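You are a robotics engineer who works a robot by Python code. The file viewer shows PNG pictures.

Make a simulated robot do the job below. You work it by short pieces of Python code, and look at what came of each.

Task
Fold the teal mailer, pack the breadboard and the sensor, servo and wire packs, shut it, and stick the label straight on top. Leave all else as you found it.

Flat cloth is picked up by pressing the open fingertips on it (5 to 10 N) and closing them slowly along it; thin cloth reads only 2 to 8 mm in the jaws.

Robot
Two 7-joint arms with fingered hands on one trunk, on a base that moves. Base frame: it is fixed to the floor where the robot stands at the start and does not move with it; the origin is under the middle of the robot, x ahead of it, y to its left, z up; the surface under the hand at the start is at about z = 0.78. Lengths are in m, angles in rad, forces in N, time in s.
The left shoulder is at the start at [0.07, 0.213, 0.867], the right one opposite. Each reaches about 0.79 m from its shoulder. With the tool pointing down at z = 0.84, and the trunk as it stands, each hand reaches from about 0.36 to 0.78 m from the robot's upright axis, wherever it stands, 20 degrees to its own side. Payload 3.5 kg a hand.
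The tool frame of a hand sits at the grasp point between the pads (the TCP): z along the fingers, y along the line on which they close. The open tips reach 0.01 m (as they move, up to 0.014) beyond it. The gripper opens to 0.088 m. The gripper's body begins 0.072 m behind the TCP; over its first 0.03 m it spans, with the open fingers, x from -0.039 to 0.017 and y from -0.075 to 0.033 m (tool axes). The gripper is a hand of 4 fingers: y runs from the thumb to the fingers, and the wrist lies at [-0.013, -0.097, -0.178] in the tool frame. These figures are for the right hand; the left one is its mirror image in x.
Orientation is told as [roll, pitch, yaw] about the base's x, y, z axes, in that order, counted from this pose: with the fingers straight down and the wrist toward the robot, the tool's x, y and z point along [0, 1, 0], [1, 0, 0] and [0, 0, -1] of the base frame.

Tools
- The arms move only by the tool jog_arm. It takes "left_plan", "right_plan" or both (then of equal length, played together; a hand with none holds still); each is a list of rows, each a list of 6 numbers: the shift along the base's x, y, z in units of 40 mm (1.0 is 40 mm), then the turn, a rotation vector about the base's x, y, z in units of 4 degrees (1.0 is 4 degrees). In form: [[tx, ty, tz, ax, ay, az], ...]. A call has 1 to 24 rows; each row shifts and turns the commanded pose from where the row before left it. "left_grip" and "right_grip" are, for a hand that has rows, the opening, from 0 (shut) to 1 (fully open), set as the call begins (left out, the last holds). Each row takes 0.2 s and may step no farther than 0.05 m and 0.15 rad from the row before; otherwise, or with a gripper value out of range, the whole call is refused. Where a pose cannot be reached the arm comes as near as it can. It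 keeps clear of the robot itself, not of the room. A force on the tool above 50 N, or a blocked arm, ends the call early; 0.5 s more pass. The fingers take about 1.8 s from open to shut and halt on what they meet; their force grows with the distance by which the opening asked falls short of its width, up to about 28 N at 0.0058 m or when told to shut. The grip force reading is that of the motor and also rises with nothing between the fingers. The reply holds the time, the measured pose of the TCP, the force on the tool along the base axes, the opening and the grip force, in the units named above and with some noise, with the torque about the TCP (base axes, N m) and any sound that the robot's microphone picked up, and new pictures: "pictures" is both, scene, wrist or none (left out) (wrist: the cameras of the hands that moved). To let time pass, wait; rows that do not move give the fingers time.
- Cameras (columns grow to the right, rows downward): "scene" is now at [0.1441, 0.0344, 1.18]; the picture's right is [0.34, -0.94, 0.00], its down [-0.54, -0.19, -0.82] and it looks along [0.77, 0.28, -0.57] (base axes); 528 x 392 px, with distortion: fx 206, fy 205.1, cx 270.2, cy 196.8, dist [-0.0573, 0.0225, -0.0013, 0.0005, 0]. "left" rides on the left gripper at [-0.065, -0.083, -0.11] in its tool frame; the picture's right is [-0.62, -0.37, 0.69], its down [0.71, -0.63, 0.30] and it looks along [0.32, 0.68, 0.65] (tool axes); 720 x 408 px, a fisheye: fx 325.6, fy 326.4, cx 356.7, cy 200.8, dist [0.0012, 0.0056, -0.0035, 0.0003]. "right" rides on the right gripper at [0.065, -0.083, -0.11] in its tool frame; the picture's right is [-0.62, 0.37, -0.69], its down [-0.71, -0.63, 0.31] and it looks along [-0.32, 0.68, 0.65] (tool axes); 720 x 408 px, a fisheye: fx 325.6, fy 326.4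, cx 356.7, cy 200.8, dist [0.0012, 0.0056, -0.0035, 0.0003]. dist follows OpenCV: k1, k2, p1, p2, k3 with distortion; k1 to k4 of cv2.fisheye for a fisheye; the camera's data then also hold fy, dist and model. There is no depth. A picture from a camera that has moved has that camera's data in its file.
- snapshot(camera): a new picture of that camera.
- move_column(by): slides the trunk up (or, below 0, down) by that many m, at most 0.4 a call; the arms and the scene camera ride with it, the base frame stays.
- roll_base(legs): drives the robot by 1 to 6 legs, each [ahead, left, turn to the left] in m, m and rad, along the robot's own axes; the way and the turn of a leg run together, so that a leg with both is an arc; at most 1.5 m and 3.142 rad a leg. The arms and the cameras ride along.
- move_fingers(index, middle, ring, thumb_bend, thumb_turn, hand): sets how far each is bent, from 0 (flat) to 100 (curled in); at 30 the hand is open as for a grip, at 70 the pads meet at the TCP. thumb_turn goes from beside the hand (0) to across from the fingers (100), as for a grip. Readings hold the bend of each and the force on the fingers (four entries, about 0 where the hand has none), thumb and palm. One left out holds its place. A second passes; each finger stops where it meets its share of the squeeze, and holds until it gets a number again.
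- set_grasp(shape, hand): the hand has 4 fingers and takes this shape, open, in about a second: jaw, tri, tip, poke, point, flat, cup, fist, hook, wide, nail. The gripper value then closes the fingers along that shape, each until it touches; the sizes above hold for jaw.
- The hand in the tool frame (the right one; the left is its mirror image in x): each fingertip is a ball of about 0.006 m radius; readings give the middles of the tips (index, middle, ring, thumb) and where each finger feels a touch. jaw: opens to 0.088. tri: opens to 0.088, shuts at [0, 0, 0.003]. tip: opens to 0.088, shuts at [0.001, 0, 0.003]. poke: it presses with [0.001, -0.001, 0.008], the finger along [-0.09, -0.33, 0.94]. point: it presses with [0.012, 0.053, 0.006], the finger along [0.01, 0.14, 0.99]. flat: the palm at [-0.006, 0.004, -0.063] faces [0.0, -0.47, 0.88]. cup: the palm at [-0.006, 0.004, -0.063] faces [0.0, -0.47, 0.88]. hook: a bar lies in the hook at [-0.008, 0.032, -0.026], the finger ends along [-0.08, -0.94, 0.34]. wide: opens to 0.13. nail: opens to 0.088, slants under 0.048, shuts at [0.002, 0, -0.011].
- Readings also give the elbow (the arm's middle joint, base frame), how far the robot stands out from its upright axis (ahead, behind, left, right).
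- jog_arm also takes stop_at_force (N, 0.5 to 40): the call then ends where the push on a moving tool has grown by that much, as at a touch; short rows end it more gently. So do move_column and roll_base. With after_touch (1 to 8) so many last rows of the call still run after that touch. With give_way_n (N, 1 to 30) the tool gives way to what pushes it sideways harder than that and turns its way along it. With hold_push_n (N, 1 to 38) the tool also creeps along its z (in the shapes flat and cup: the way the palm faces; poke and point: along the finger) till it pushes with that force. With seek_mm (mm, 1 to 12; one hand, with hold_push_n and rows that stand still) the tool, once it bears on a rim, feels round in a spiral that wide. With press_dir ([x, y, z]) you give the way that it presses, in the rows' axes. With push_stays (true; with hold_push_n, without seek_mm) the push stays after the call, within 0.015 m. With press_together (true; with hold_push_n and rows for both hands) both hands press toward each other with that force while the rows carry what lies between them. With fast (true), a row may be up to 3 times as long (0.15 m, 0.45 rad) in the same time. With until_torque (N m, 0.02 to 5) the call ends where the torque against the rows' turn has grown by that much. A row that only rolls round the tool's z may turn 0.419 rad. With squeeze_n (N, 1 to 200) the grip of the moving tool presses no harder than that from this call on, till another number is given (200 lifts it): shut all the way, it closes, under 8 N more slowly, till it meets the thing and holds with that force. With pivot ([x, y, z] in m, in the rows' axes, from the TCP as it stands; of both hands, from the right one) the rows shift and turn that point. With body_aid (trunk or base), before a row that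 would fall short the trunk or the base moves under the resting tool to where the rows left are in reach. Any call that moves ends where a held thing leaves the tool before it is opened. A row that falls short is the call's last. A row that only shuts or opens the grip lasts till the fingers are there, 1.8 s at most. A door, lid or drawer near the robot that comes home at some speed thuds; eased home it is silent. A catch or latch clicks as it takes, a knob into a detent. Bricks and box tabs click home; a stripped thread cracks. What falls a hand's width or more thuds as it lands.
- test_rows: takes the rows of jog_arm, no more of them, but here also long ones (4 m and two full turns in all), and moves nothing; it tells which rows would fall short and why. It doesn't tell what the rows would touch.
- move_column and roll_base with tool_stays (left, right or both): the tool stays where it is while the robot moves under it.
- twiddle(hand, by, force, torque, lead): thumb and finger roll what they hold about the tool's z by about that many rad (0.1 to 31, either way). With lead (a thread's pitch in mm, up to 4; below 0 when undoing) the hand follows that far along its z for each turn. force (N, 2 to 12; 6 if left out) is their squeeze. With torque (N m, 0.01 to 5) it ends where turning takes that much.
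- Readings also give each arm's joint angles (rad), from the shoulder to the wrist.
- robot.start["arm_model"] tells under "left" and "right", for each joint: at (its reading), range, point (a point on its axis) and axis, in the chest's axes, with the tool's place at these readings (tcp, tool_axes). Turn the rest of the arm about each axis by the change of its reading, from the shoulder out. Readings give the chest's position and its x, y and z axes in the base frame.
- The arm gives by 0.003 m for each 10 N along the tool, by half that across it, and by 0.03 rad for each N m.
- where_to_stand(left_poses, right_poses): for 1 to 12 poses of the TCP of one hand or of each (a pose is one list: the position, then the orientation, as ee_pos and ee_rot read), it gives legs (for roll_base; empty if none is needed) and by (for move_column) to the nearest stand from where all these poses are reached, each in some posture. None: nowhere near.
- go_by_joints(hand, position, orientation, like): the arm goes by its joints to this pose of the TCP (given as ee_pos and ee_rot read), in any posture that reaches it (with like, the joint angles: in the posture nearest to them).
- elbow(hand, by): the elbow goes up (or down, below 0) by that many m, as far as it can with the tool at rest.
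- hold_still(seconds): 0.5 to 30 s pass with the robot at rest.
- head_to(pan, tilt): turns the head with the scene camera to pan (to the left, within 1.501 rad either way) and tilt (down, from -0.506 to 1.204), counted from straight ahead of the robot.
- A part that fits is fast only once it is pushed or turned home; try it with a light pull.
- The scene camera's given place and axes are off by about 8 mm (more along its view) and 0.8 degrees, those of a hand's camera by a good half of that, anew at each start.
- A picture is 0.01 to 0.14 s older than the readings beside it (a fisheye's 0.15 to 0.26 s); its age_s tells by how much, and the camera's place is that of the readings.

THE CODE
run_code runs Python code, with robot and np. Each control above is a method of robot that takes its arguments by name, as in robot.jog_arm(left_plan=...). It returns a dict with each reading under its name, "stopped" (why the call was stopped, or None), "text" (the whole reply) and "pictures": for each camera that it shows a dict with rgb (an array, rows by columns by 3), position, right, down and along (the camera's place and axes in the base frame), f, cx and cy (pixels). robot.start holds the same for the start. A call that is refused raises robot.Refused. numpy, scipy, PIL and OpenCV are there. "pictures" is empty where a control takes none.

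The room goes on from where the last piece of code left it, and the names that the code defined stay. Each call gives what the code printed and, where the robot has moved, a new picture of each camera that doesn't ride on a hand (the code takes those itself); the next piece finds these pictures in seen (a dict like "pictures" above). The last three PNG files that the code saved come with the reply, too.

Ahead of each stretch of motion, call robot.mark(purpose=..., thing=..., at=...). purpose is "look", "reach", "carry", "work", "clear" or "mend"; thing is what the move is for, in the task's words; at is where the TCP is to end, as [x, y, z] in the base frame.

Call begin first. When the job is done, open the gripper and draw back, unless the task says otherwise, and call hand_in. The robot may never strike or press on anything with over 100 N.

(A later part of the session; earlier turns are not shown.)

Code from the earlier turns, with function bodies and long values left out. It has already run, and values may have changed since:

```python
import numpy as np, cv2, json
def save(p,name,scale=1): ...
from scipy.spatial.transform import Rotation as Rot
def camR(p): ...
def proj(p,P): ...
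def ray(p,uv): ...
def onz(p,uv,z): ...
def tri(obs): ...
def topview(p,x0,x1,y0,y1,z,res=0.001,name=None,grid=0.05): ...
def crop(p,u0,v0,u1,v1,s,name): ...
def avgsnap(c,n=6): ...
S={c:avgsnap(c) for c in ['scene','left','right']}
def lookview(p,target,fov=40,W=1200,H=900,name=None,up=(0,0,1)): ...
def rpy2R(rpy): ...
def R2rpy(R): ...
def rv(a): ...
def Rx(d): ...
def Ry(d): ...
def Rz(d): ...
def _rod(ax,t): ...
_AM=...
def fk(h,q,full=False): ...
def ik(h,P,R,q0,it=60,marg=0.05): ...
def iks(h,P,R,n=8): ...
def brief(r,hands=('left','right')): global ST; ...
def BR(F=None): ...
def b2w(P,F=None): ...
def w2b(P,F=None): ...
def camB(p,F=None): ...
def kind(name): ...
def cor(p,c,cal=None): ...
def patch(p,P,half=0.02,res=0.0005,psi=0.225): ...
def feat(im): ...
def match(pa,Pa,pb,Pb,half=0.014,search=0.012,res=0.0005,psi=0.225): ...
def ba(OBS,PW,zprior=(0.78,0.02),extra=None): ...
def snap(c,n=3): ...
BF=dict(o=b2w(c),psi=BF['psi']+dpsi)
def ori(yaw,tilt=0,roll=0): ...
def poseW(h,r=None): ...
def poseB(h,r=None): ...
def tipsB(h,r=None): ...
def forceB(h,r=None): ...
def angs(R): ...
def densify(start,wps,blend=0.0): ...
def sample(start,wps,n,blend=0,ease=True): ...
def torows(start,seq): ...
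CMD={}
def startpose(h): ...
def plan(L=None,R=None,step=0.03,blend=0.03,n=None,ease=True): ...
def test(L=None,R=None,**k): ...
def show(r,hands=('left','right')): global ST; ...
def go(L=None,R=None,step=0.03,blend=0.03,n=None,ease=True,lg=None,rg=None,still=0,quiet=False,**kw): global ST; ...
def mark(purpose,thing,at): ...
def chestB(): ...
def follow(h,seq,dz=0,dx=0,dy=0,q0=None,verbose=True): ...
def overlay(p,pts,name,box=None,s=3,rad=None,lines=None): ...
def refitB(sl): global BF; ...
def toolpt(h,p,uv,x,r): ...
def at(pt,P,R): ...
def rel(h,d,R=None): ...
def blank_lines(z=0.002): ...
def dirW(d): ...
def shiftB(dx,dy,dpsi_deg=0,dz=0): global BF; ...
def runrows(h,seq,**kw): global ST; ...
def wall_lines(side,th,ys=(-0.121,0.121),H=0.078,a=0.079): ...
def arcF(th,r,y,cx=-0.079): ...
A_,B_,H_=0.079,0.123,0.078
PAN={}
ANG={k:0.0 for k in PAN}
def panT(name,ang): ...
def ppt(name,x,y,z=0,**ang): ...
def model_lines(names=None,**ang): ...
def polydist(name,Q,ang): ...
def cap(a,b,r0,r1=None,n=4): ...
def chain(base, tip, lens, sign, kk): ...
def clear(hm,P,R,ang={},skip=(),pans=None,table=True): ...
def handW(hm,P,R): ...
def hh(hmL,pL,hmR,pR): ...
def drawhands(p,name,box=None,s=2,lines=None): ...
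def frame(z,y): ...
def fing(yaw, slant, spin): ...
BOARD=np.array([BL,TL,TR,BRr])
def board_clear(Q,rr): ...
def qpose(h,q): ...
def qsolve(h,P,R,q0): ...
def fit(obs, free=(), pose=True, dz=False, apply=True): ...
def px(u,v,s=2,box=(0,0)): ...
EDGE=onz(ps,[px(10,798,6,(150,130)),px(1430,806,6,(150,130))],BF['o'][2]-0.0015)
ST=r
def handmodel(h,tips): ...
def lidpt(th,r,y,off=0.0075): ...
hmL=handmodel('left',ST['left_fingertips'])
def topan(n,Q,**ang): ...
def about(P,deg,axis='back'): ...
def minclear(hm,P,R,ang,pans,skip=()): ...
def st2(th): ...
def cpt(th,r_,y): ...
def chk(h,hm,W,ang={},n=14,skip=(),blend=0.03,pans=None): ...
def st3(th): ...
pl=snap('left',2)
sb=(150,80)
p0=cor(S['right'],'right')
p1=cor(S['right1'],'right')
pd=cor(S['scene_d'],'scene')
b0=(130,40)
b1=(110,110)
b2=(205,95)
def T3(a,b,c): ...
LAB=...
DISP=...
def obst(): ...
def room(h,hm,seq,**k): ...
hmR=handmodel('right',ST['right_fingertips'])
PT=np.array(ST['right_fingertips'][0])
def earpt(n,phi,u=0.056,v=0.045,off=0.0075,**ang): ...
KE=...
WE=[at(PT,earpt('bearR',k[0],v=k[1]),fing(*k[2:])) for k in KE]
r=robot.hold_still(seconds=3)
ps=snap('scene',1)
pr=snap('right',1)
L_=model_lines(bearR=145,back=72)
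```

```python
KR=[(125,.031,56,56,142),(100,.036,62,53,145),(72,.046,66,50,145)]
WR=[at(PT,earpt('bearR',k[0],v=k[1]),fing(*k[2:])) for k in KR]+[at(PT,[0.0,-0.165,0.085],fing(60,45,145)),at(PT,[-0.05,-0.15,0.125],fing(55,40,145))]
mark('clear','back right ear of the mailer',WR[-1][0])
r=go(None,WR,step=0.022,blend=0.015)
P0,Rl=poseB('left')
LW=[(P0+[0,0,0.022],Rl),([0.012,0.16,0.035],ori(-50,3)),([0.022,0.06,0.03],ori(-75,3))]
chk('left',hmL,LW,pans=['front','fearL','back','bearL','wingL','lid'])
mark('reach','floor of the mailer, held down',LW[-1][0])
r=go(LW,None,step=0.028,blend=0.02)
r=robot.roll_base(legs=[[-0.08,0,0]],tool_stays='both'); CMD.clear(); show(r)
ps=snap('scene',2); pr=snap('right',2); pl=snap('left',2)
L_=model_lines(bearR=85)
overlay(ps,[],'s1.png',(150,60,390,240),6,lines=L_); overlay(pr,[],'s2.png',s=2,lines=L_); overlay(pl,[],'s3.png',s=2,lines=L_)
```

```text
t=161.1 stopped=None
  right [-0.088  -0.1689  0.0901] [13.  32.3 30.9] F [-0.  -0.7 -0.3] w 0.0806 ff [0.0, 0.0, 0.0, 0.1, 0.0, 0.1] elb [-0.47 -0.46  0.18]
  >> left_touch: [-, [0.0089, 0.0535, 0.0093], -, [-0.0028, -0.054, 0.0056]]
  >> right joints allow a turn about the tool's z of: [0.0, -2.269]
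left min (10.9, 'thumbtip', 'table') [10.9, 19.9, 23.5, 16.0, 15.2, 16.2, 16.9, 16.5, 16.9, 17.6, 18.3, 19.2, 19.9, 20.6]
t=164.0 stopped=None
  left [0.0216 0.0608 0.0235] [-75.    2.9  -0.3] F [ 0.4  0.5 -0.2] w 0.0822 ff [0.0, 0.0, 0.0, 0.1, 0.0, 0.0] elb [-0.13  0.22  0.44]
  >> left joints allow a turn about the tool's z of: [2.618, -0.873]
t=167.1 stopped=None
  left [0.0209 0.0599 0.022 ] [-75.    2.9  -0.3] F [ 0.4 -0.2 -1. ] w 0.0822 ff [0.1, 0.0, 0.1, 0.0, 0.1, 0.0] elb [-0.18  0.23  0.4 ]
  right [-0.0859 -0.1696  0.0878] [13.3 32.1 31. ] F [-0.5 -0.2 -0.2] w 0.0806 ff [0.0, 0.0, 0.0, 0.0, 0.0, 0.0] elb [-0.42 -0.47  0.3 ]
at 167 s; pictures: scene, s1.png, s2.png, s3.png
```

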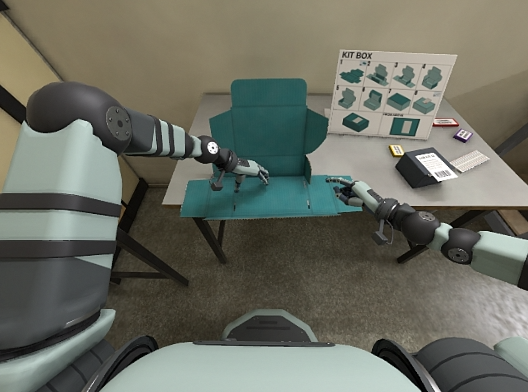

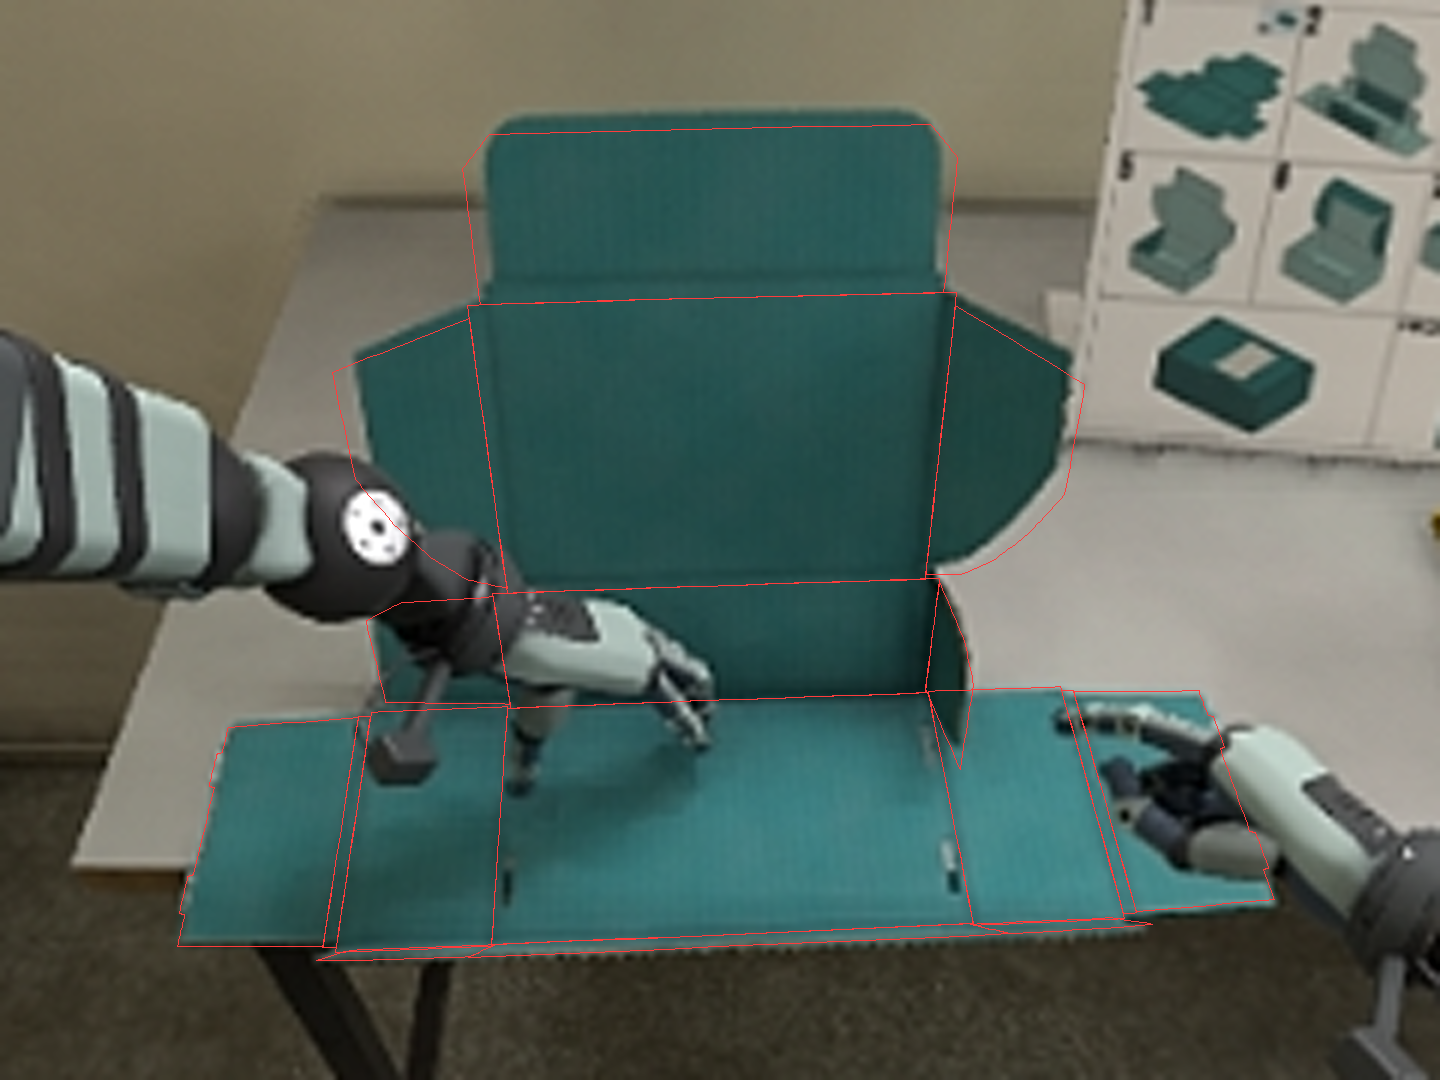

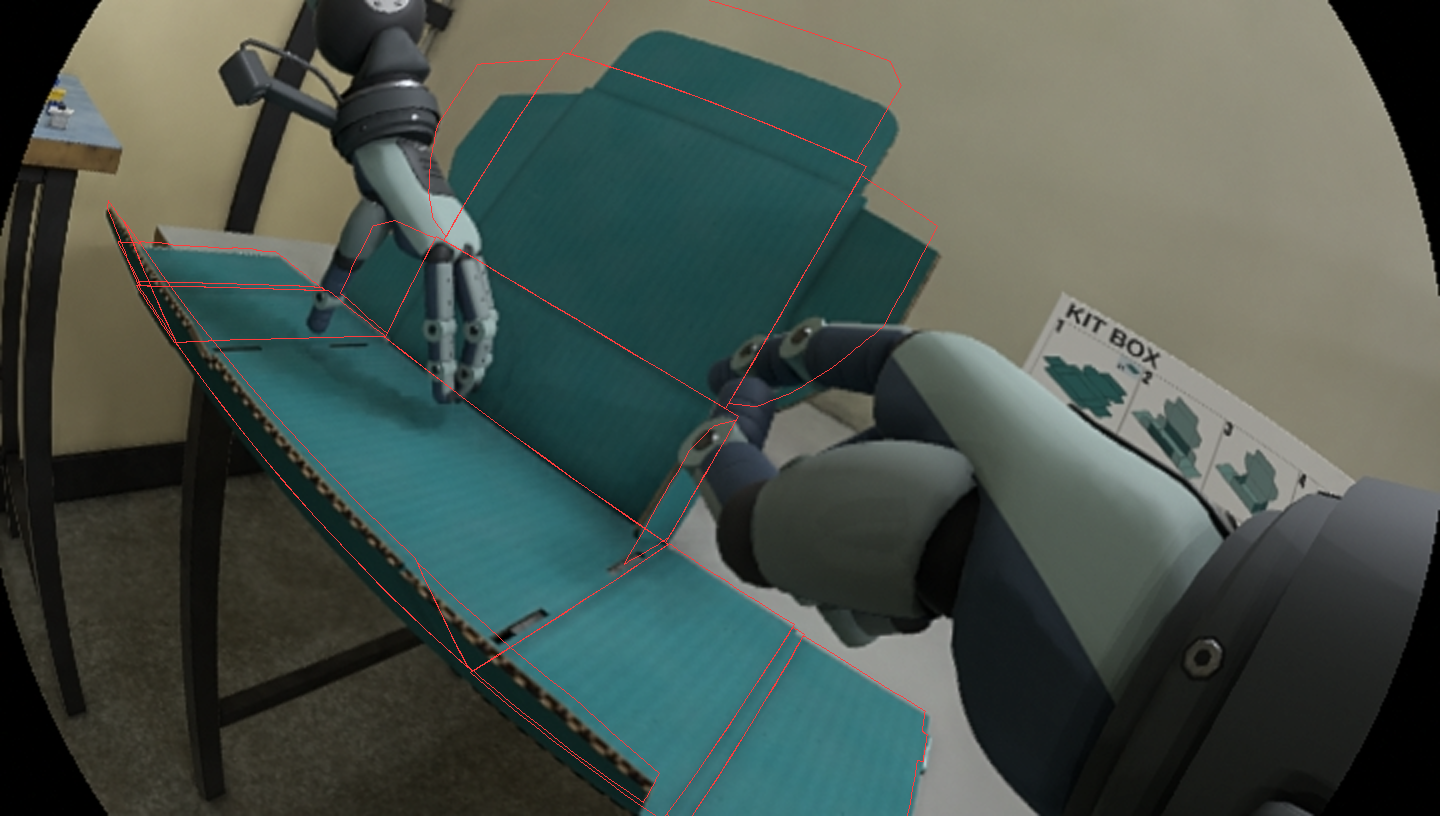

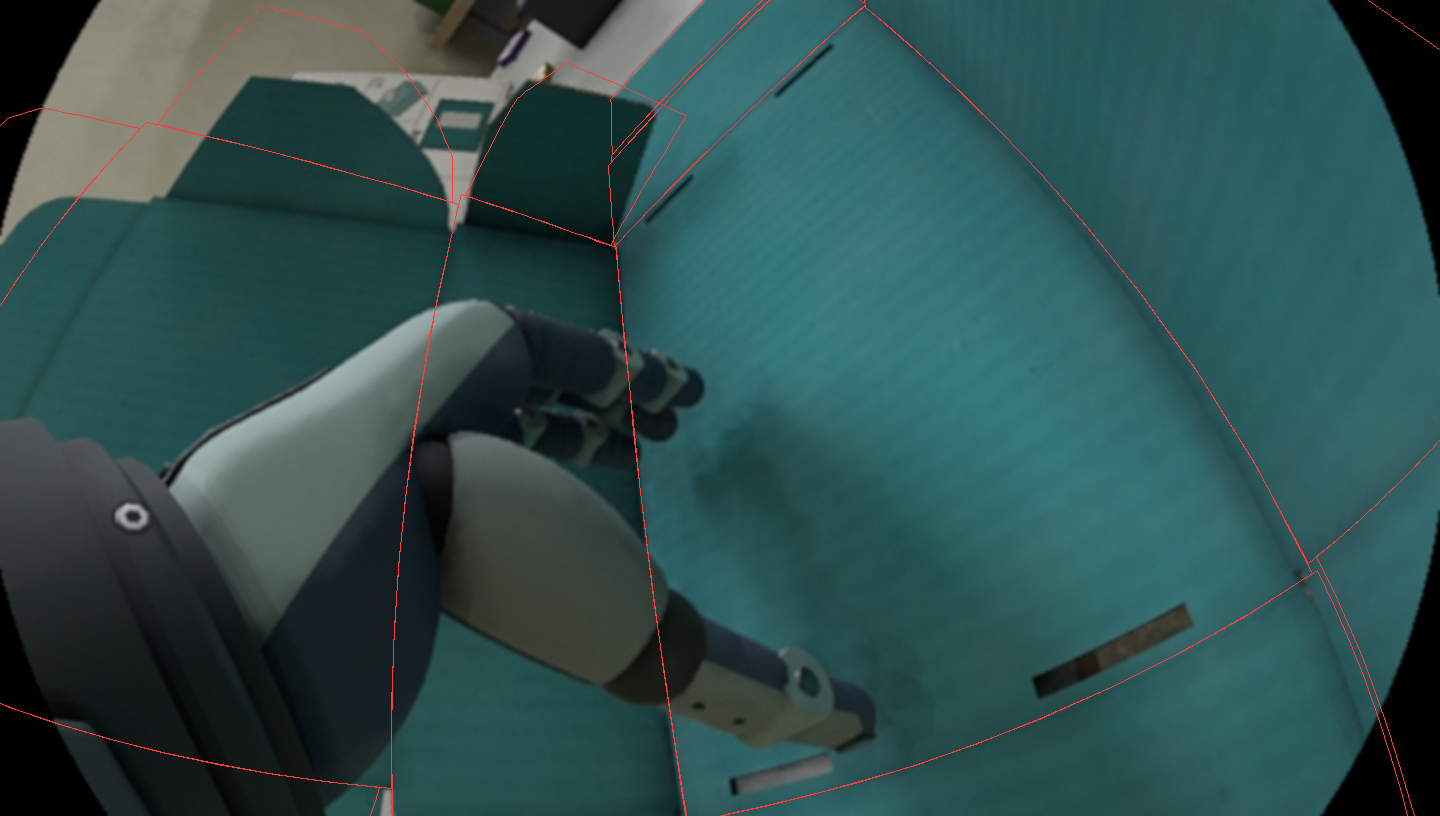

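```python
import time
ps=snap('scene',4); pl=snap('left',3); pr=snap('right',3)
ANG['bearR']=85; ANG['back']=66; ANG['wingR']=33; ANG['front']=54
overlay(ps,[], 'a.png', s=3, lines=model_lines())
overlay(pl,[], 'b.png', s=2, lines=model_lines())
overlay(pr,[], 'c.png', s=2, lines=model_lines())
print({k:(v[0],v[1],v[2]) for k,v in PAN.items()})
print(ST['text'])
```

```text
{'base': (None, None, None), 'front': ('base', (-0.079, 0), (0, 1)), 'back': ('base', (0.079, 0), (0, -1)), 'lid': ('back', (0.157, 0), (0, -1)), 'tuck': ('lid', (0.31, 0), (0, -1)), 'fearL': ('front', (0, 0.121), (1, 0)), 'bearL': ('back', (0, 0.121), (1, 0)), 'wingL': ('lid', (0, 0.113), (1, 0)), 'outL': ('base', (0, 0.123), (1, 0)), 'brL': ('outL', (0, 0.202), (1, 0)), 'inL': ('brL', (0, 0.209), (1, 0)), 'fearR': ('front', (0, -0.121), (-1, 0)), 'bearR': ('back', (0, -0.121), (-1, 0)), 'wingR': ('lid', (0, -0.113), (-1, 0)), 'outR': ('base', (0, -0.123), (-1, 0)), 'brR': ('outR', (0, -0.202), (-1, 0)), 'inR': ('brR', (0, -0.209), (-1, 0))}
time_s: 167.1
left_ee_pos: [0.4585, 0.664, 0.8046]
left_ee_rot: [-0.005, -0.05, -1.027]
left_contact_force: [0.4, -0.1, -1.0]
left_moment: [0.01, 0.02, 0.01]
left_width: 0.0822
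left_finger_force: 0.0
left_shape: jaw
left_bend: [30.0, 30.0, 30.0, 35.0, 97.0]
left_finger forces: [0.1, 0.0, 0.1, 0.0, 0.1, 0.0]
left_fingertips: [[-0.0052, 0.0485, 0.0023], [0.009, 0.0498, 0.003], [0.0238, 0.0496, -0.0004], [0.0001, -0.05, 0.0008]]
left_joint angles: [2.119, 0.017, 0.045, 1.485, -0.644, -0.309, -0.939]
left_elbow: [0.2188, 0.7725, 1.1865]
right_ee_pos: [0.4199, 0.4138, 0.8704]
right_ee_rot: [0.541, -0.561, 0.514]
right_contact_force: [-0.4, -0.3, -0.2]
right_moment: [-0.02, 0.0, 0.0]
right_width: 0.0806
right_finger_force: 0.0
right_shape: point
right_bend: [29.0, 100.0, 100.0, 99.0, 87.0]
right_finger forces: [0.0, 0.0, 0.0, 0.0, 0.0, 0.0]
right_fingertips: [[0.0112, 0.0532, 0.0006], [-0.008, -0.0061, -0.0476], [-0.0215, -0.0084, -0.0537], [0.0149, 0.0263, -0.0232]]
right_joint angles: [2.346, 1.342, 0.216, 2.267, -0.318, 0.072, -1.328]
right_elbow: [0.1856, 0.0349, 1.0867]
trunk travel left (down, up): [-0.619, 0.221]
robot x, y, heading: [-0.0666, 0.4888, 0.224]
stands out: [0.597, 0.265, 0.267, 0.574]
chest position: [-0.0607, 0.4892, 1.0553]
chest axes: [[0.9757, 0.2192, -0.0033], [-0.2192, 0.9757, 0.0012], [0.0034, -0.0004, 1.0]]
head pan, tilt: [0.002, 0.948]
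at 167 s; pictures: a.png, b.png, c.png
```

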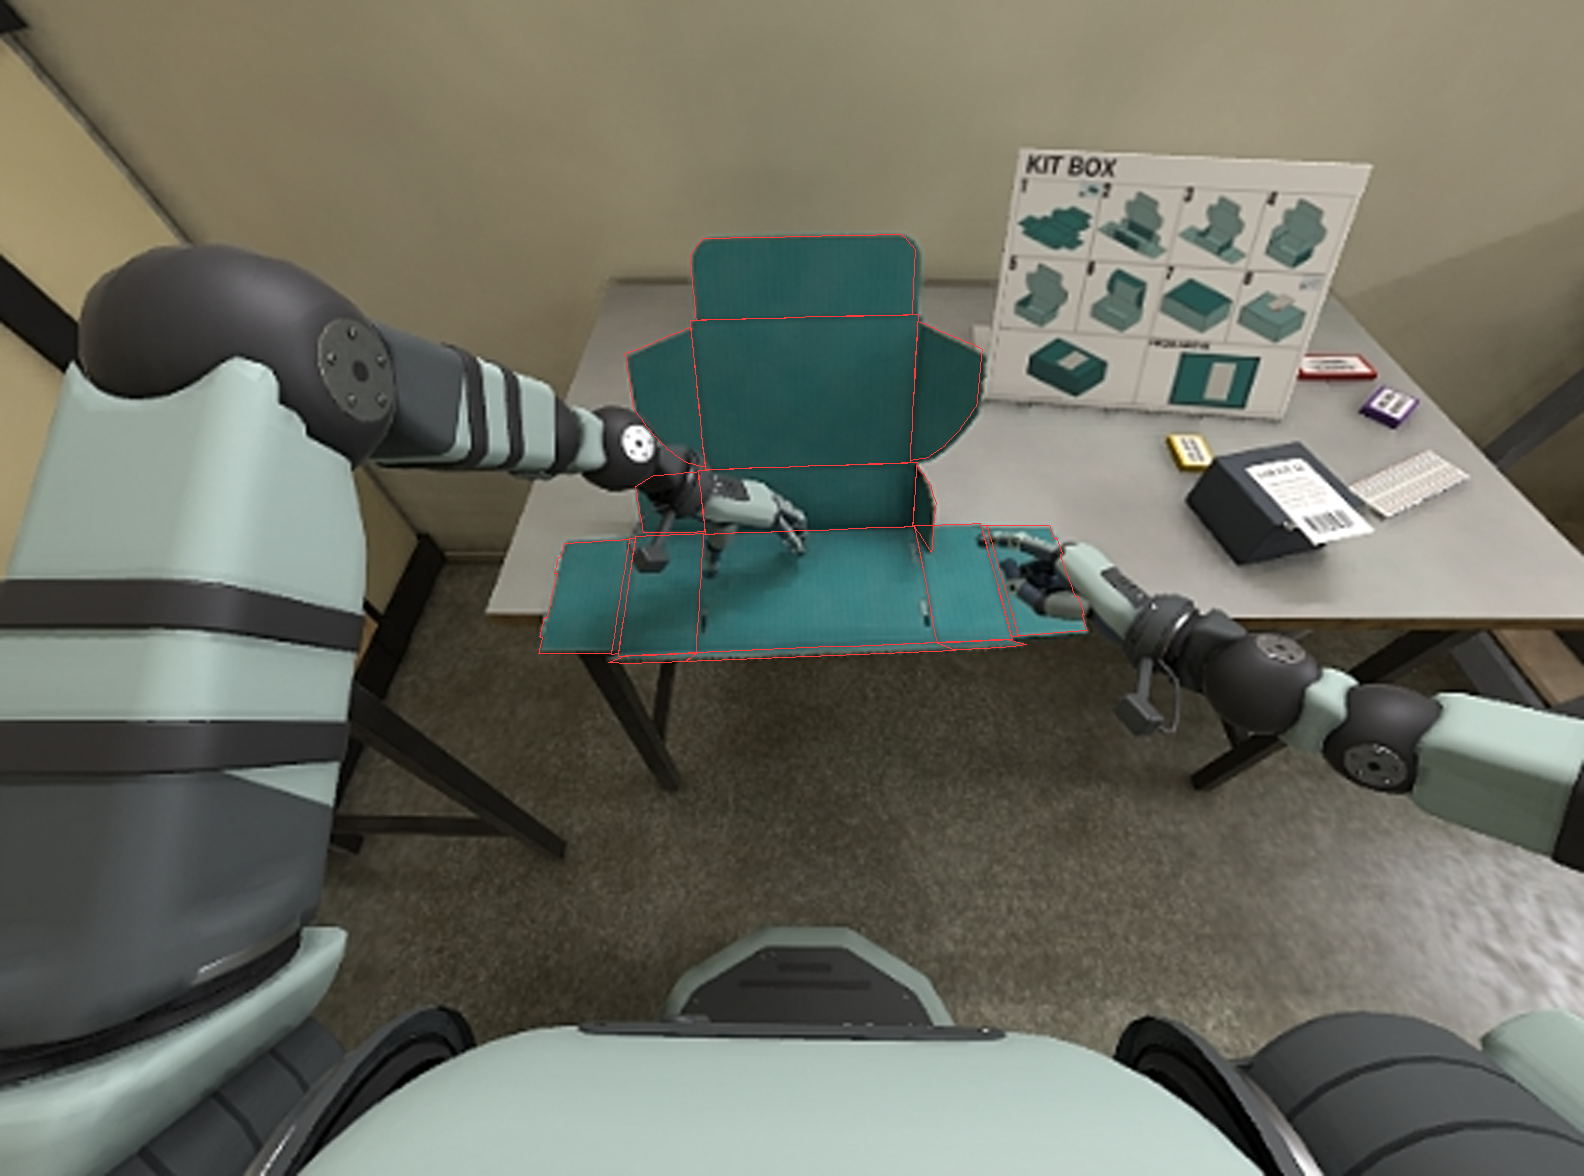

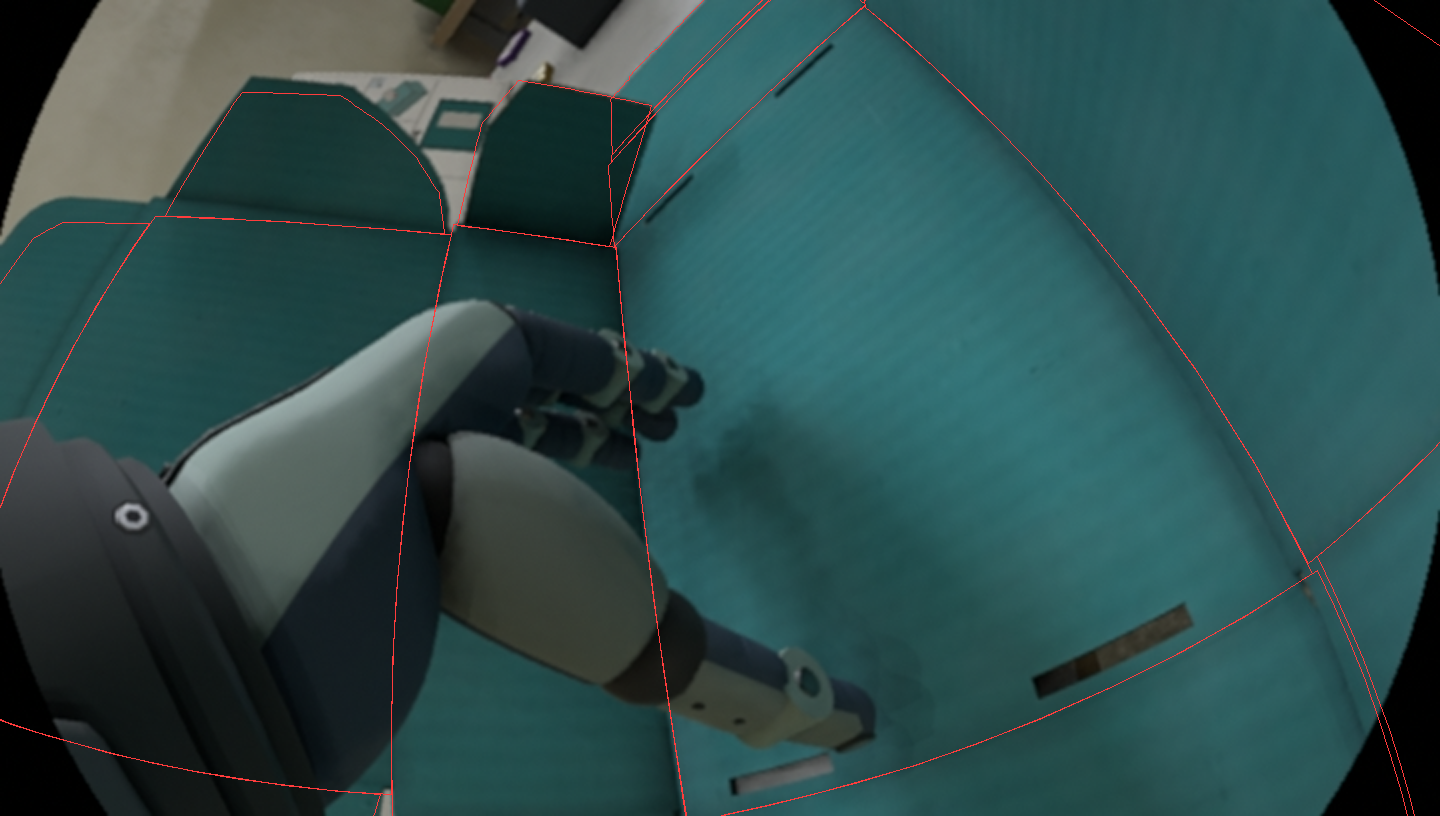

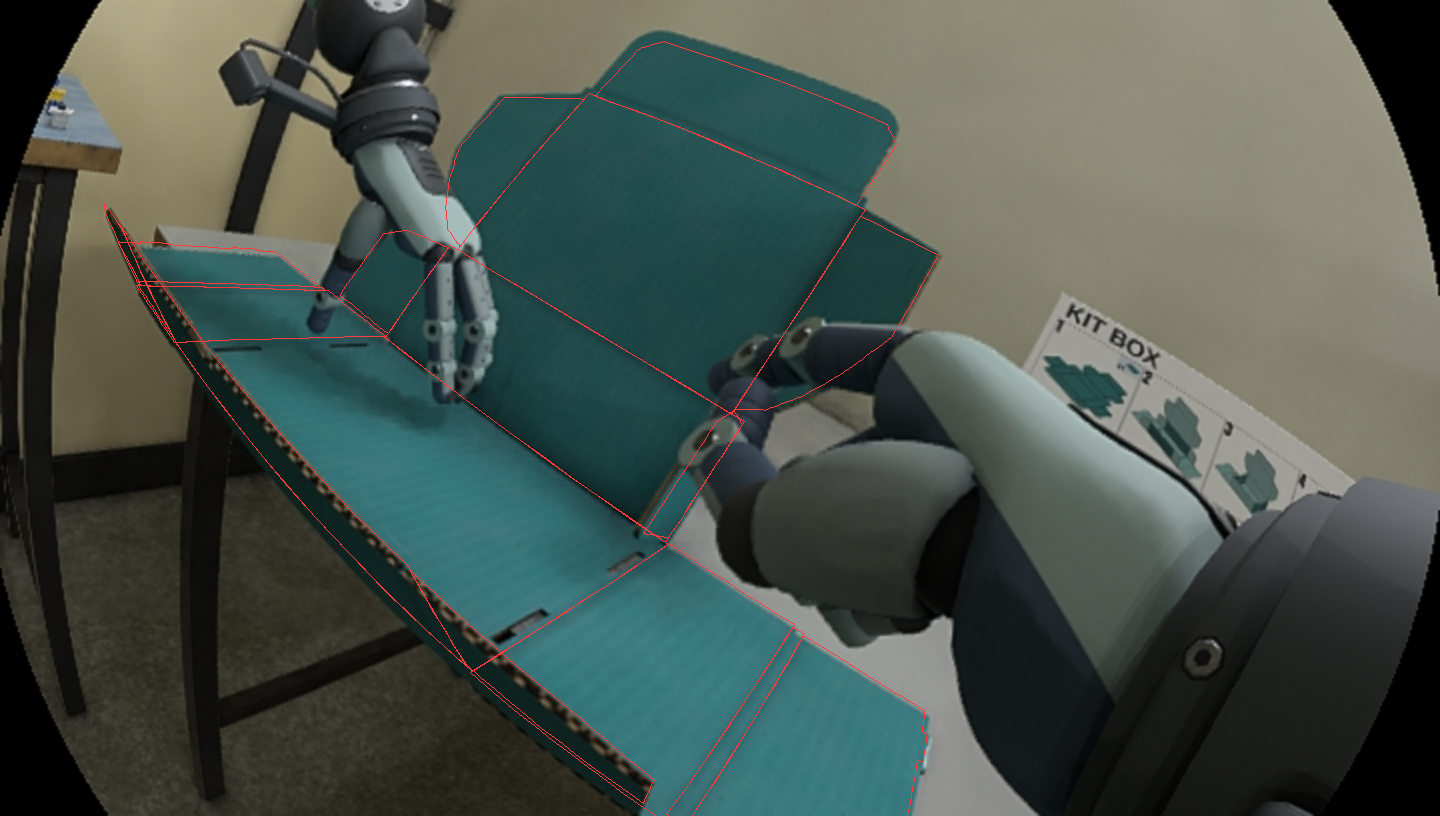

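```python
hmR=handmodel('right',ST['right_fingertips']); hmL=handmodel('left',ST['left_fingertips'])
print({k:len(v) for k,v in hmR.items()})
print(_AM['right']['rng'], _AM['left']['rng'])
for k in ['fearR','bearR','outR','brR','inR','front','back','lid','wingR','tuck']: print(k,np.round(PAN[k][3],4).tolist())
print(w2b(EDGE) if 'EDGE' in globals() else None, chestB())
```

```text
{'idx': 8, 'idxtip': 3, 'mid': 8, 'midtip': 3, 'ring': 8, 'ringtip': 3, 'thumb': 8, 'thumbtip': 3, 'palm': 21, 'wrist': 4, 'cam': 4}
[[-1.1519  2.9671]
 [-0.4014  2.5656]
 [-2.5656  2.5656]
 [ 0.0349  2.5133]
 [-1.4661  1.4661]
 [-2.0071  2.0071]
 [-3.002   3.002 ]] [[-1.1519  2.9671]
 [-0.4014  2.5656]
 [-2.5656  2.5656]
 [ 0.0349  2.5133]
 [-1.4661  1.4661]
 [-2.0071  2.0071]
 [-3.002   3.002 ]]
fearR [[-0.082, -0.121], [-0.082, -0.194], [-0.139, -0.194], [-0.151, -0.172], [-0.155, -0.121]]
bearR [[0.082, -0.121], [0.082, -0.194], [0.139, -0.194], [0.151, -0.172], [0.155, -0.121]]
outR [[-0.08, -0.123], [-0.08, -0.202], [0.08, -0.202], [0.08, -0.123]]
brR [[-0.077, -0.202], [-0.077, -0.209], [0.077, -0.209], [0.077, -0.202]]
inR [[-0.076, -0.209], [-0.073, -0.284], [-0.054, -0.284], [-0.053, -0.287], [-0.03, -0.287], [-0.029, -0.284], [0.029, -0.284], [0.03, -0.287], [0.053, -0.287], [0.054, -0.284], [0.073, -0.284], [0.076, -0.209]]
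front [[-0.079, -0.121], [-0.157, -0.121], [-0.157, 0.121], [-0.079, 0.121]]
back [[0.079, -0.121], [0.157, -0.121], [0.157, 0.121], [0.079, 0.121]]
lid [[0.157, -0.113], [0.31, -0.113], [0.31, 0.113], [0.157, 0.113]]
wingR [[0.16, -0.113], [0.166, -0.133], [0.18, -0.15], [0.2, -0.166], [0.226, -0.181], [0.281, -0.181], [0.304, -0.113]]
tuck [[0.31, -0.107], [0.368, -0.107], [0.381, -0.094], [0.381, 0.094], [0.368, 0.107], [0.31, 0.107]]
[[-0.0223  0.3225 -0.0015]
 [-0.0578 -0.3162 -0.0015]] (array([-0.5264,  0.0369,  0.2727]), array([[ 0.9981,  0.0616,  0.0032],
       [-0.0616,  0.9981, -0.0013],
       [-0.0033,  0.0012,  1.    ]]))
at 167 s; pictures: none, as the robot has not moved
```

```python
from scipy.optimize import minimize
from scipy.spatial import cKDTree
def tabledist(Q):
    E=w2b(EDGE); t=(E[1]-E[0])[:2]; t/=np.linalg.norm(t); nrm=np.array([t[1],-t[0]]); nrm*=-np.sign(nrm[0])
    d=(Q[:,:2]-E[0,:2])@nrm; z=Q[:,2]+0.0015
    return np.where((d<0)&(z<0),np.maximum(d,z),np.hypot(np.maximum(d,0),np.maximum(z,0)))
class Sc:
    def __init__(s,h,hm,other=None):
        s.h=h; s.keys=np.concatenate([[k]*len(v) for k,v in hm.items()]+[['arm']*7]); s.S=np.concatenate(list(hm.values())); s.tree=cKDTree(obst()); s.other=other
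        s.c,Rc=chestB(); s.Rc=Rot.from_matrix(Rc).as_matrix()
    def sethm(s,hm): s.keys=np.concatenate([[k]*len(v) for k,v in hm.items()]+[['arm']*7]); s.S=np.concatenate(list(hm.values()))
    def ev(s,P,R,q0,ang,ok=(),pans=None,other=None):
        q,e=ik(s.h,s.Rc.T@(P-s.c),s.Rc.T@R,q0,it=25,marg=0.02); pts=fk(s.h,q,True)[2]@s.Rc.T+s.c
        arm=np.array(cap(pts[5],pts[4],0.04,0.042,2)+cap(pts[4],pts[3],0.042,0.055,5))
        Q=np.r_[P+s.S[:,:3]@R.T,arm[:,:3]]; rr=np.r_[s.S[:,3],arm[:,3]]; D={}
        for n in (pans or PAN):
            d=polydist(n,Q,ang)-rr
            for k,nn in ok:
                if nn==n or nn=='*': d[s.keys==k]=1
            D[n]=d
        D['table']=tabledist(Q)-rr
        for k,nn in ok:
            if nn=='table': D['table'][s.keys==k]=1
        D['room']=s.tree.query(Q)[0]-rr-0.01
        o=other if other is not None else s.other
        if o is not None: D['other']=(np.linalg.norm(Q[:,None]-o[0][None],axis=-1)-o[1][None]).min(1)-rr-0.005
        mg=np.minimum(q-_AM[s.h]['rng'][:,0],_AM[s.h]['rng'][:,1]-q)
        return q,e,mg,D
    def worst(s,D,n=2):
        o=sorted((float(d.min()),k,str(s.keys[d.argmin()])) for k,d in D.items()); return [(round(a*1000,1),b,c) for a,b,c in o[:n]]
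def otherhand(h,pose=None,hm=None):
    hm=hm or handmodel(h,ST[h+'_fingertips']); P,R=pose or poseB(h); Q,rr=handW(hm,P,R)
    q,_=qsolve(h,P,R,np.array(ST[h+'_joint angles'])); c,Rc=chestB(); pts=fk(h,q,True)[2]@Rc.T+c
    arm=np.array(cap(pts[5],pts[4],0.04,0.042,3)+cap(pts[4],pts[3],0.042,0.055,6)); return np.r_[Q,arm[:,:3]],np.r_[rr,arm[:,3]]
def optR(sc,pt,X,Rprev,q0,ang,ok=(),want=0.012,Rref=None,wref=0.0,wprev=1.0,starts=(),pans=None,extra=None):
    def cost(w,Rb):
        R=Rot.from_rotvec(w).as_matrix()@Rb; q,e,mg,D=sc.ev(X-R@pt,R,q0,ang,ok,pans)
        c=sum((np.maximum(want-d.min(),0)/0.006)**2 for d in D.values())+(e/0.002)**2+((np.maximum(0.25-mg,0)/0.12)**2).sum()
        c+=wprev*(Rot.from_matrix(R@Rprev.T).magnitude()/0.5)**2
        if Rref is not None: c+=wref*(Rot.from_matrix(R@Rref.T).magnitude()/0.5)**2
        if extra: c+=extra(R)
        return c
    best=None
    for Rb in (list(starts) or [Rprev]):
        o=minimize(cost,np.zeros(3),args=(Rb,),method='Nelder-Mead',options=dict(initial_simplex=np.r_[np.zeros((1,3)),np.eye(3)*0.2],xatol=0.01,fatol=0.01,maxfev=150))
        if best is None or o.fun<best[0]: best=(o.fun,Rot.from_rotvec(o.x).as_matrix()@Rb)
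    R=best[1]; q,e,mg,D=sc.ev(X-R@pt,R,q0,ang,ok,pans)
    return R,q,(round(best[0],1),round(e,4),round(float(mg.min()),2),int(mg.argmin())+1,sc.worst(D))
def unfing(R,h='right'):
    if h=='left': R=mir(R)
    e=Rot.from_matrix(R@(Ry(-8)@frame([1,0,0],[0,0,-1])).T).as_euler('ZYX',degrees=True); return np.round([e[0],e[1],(-e[2])%360])
def mir(R): return np.diag([1,-1,1.])@R@np.diag([-1,1,1.])
def runchk(sc,W,angf=None,ok=(),n=16,start=None,q0=None,blend=0.02,pans=None):
    seq=sample(start or startpose(sc.h),W,n,blend); q=np.array(ST[sc.h+'_joint angles']) if q0 is None else q0; out=[]
    for i,(P,R) in enumerate(seq):
        q,e,mg,D=sc.ev(P,R,q,angf(P,R) if callable(angf) else (angf or {}),ok,pans); out.append((sc.worst(D,1)[0],round(float(mg.min()),2),round(e,3)))
    print(sc.h,'worst',min(o[0] for o in out),'| clr',[o[0][0] for o in out],'| jm',min(o[1] for o in out),'err',max(o[2] for o in out)); return q
print(unfing(poseB('right')[1]), np.linalg.det(mir(np.eye(3))))
PL=(np.array([0.021,0.060,0.008]),ori(-75,3))
sc=Sc('right',hmR,otherhand('left',PL))
t0=time.time(); q=np.array(ST['right_joint angles']); Rp=fing(55,15,145); KF=[]
for th in (44,70,95,120,140):
    X=ppt('front',-0.079-0.066,-0.095,-0.0077,front=th)
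    Rp,q,info=optR(sc,PT,X,Rp,q,dict(front=max(th,54)),ok=[('idxtip','front')]); KF.append((th,X,Rp)); print(th,X.round(3),unfing(Rp),info)
print(time.time()-t0)
```

```text
[ 55.  40. 145.] 1.0
44 [-0.132 -0.095  0.04 ] [ 56.  25. 151.] (np.float64(0.8), np.float64(0.0001), 0.23, 5, [(7.6, 'front', 'idx'), (11.3, 'fearR', 'idx')])
70 [-0.109 -0.095  0.059] [ 41.  25. 179.] (np.float64(3.5), np.float64(0.0), 0.22, 5, [(2.2, 'front', 'idx'), (13.1, 'fearR', 'idx')])
95 [-0.081 -0.095  0.066] [ 34.  25. 190.] (np.float64(0.5), np.float64(0.0), 0.24, 5, [(8.4, 'front', 'idx'), (13.3, 'fearR', 'ring')])
120 [-0.053 -0.095  0.061] [ 32.  25. 191.] (np.float64(0.0), np.float64(0.0), 0.26, 5, [(11.7, 'front', 'idx'), (12.0, 'fearR', 'ring')])
140 [-0.033 -0.095  0.048] [ 27.  38. 192.] (np.float64(0.2), np.float64(0.0), 0.39, 4, [(11.5, 'fearR', 'thumb'), (11.8, 'front', 'thumb')])
2.9621405601501465
at 167 s; pictures: none, as the robot has not moved
```

```python
mark('work','teal mailer (hold the floor panel and square it)',[0.021,0.06,0.008])
r=go([rel('left',[0,0,-0.010])],n=2,still=3,hold_push_n=14,push_stays=True)
P0,Ra=poseB('left'); print(tipsB('left').round(3))
r=go([(P0,Rz(-3.8)@Ra)],n=3,still=2,hold_push_n=16,push_stays=True)
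P1,Rb=poseB('left'); print(tipsB('left').round(3))
BF_old=dict(BF)
d=-3.2; piv=np.array([0.021,0.06,0]); sh=piv-Rz(d)@piv; shiftB(sh[0],sh[1],d)
ps=snap('scene',3); pl=snap('left',3); pr=snap('right',3)
overlay(ps,[], 'a.png', box=(150,60,400,250), s=6, lines=model_lines())
overlay(pl,[], 'b.png', s=2, lines=model_lines())
overlay(pr,[], 'c.png', s=2, lines=model_lines())
```

```text
t=168.6 stopped=None
  left [0.023  0.0574 0.0069] [-75.3   2.6   0. ] F [-1.8 -1.8 14.7] w 0.0866 ff [0.0, 2.6, 0.1, 0.0, 12.0, 0.0] elb [-0.17  0.23  0.39]
  >> left_touch: [-, [0.0085, 0.0533, 0.0089], -, [0.0003, -0.052, 0.0054]]
  >> left joints allow a turn about the tool's z of: [1.396, -1.745]
[[0.03  0.009 0.007]
 [0.045 0.011 0.006]
 [0.059 0.016 0.01 ]
 [0.01  0.107 0.004]]
t=170.1 stopped=None
  left [0.0235 0.0595 0.0066] [-78.5   2.2  -0.2] F [-3.1  1.1 16.7] w 0.0867 ff [0.1, 3.2, 0.0, 0.0, 13.5, 0.0] elb [-0.17  0.23  0.38]
  >> left_touch: [-, [0.0086, 0.0528, 0.0096], -, [-0.0022, -0.0512, 0.0054]]
  >> left joints allow a turn about the tool's z of: [1.222, -1.745]
[[0.028 0.011 0.006]
 [0.042 0.012 0.006]
 [0.057 0.016 0.009]
 [0.011 0.11  0.004]]
at 170 s; pictures: scene, a.png, b.png, c.png
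```

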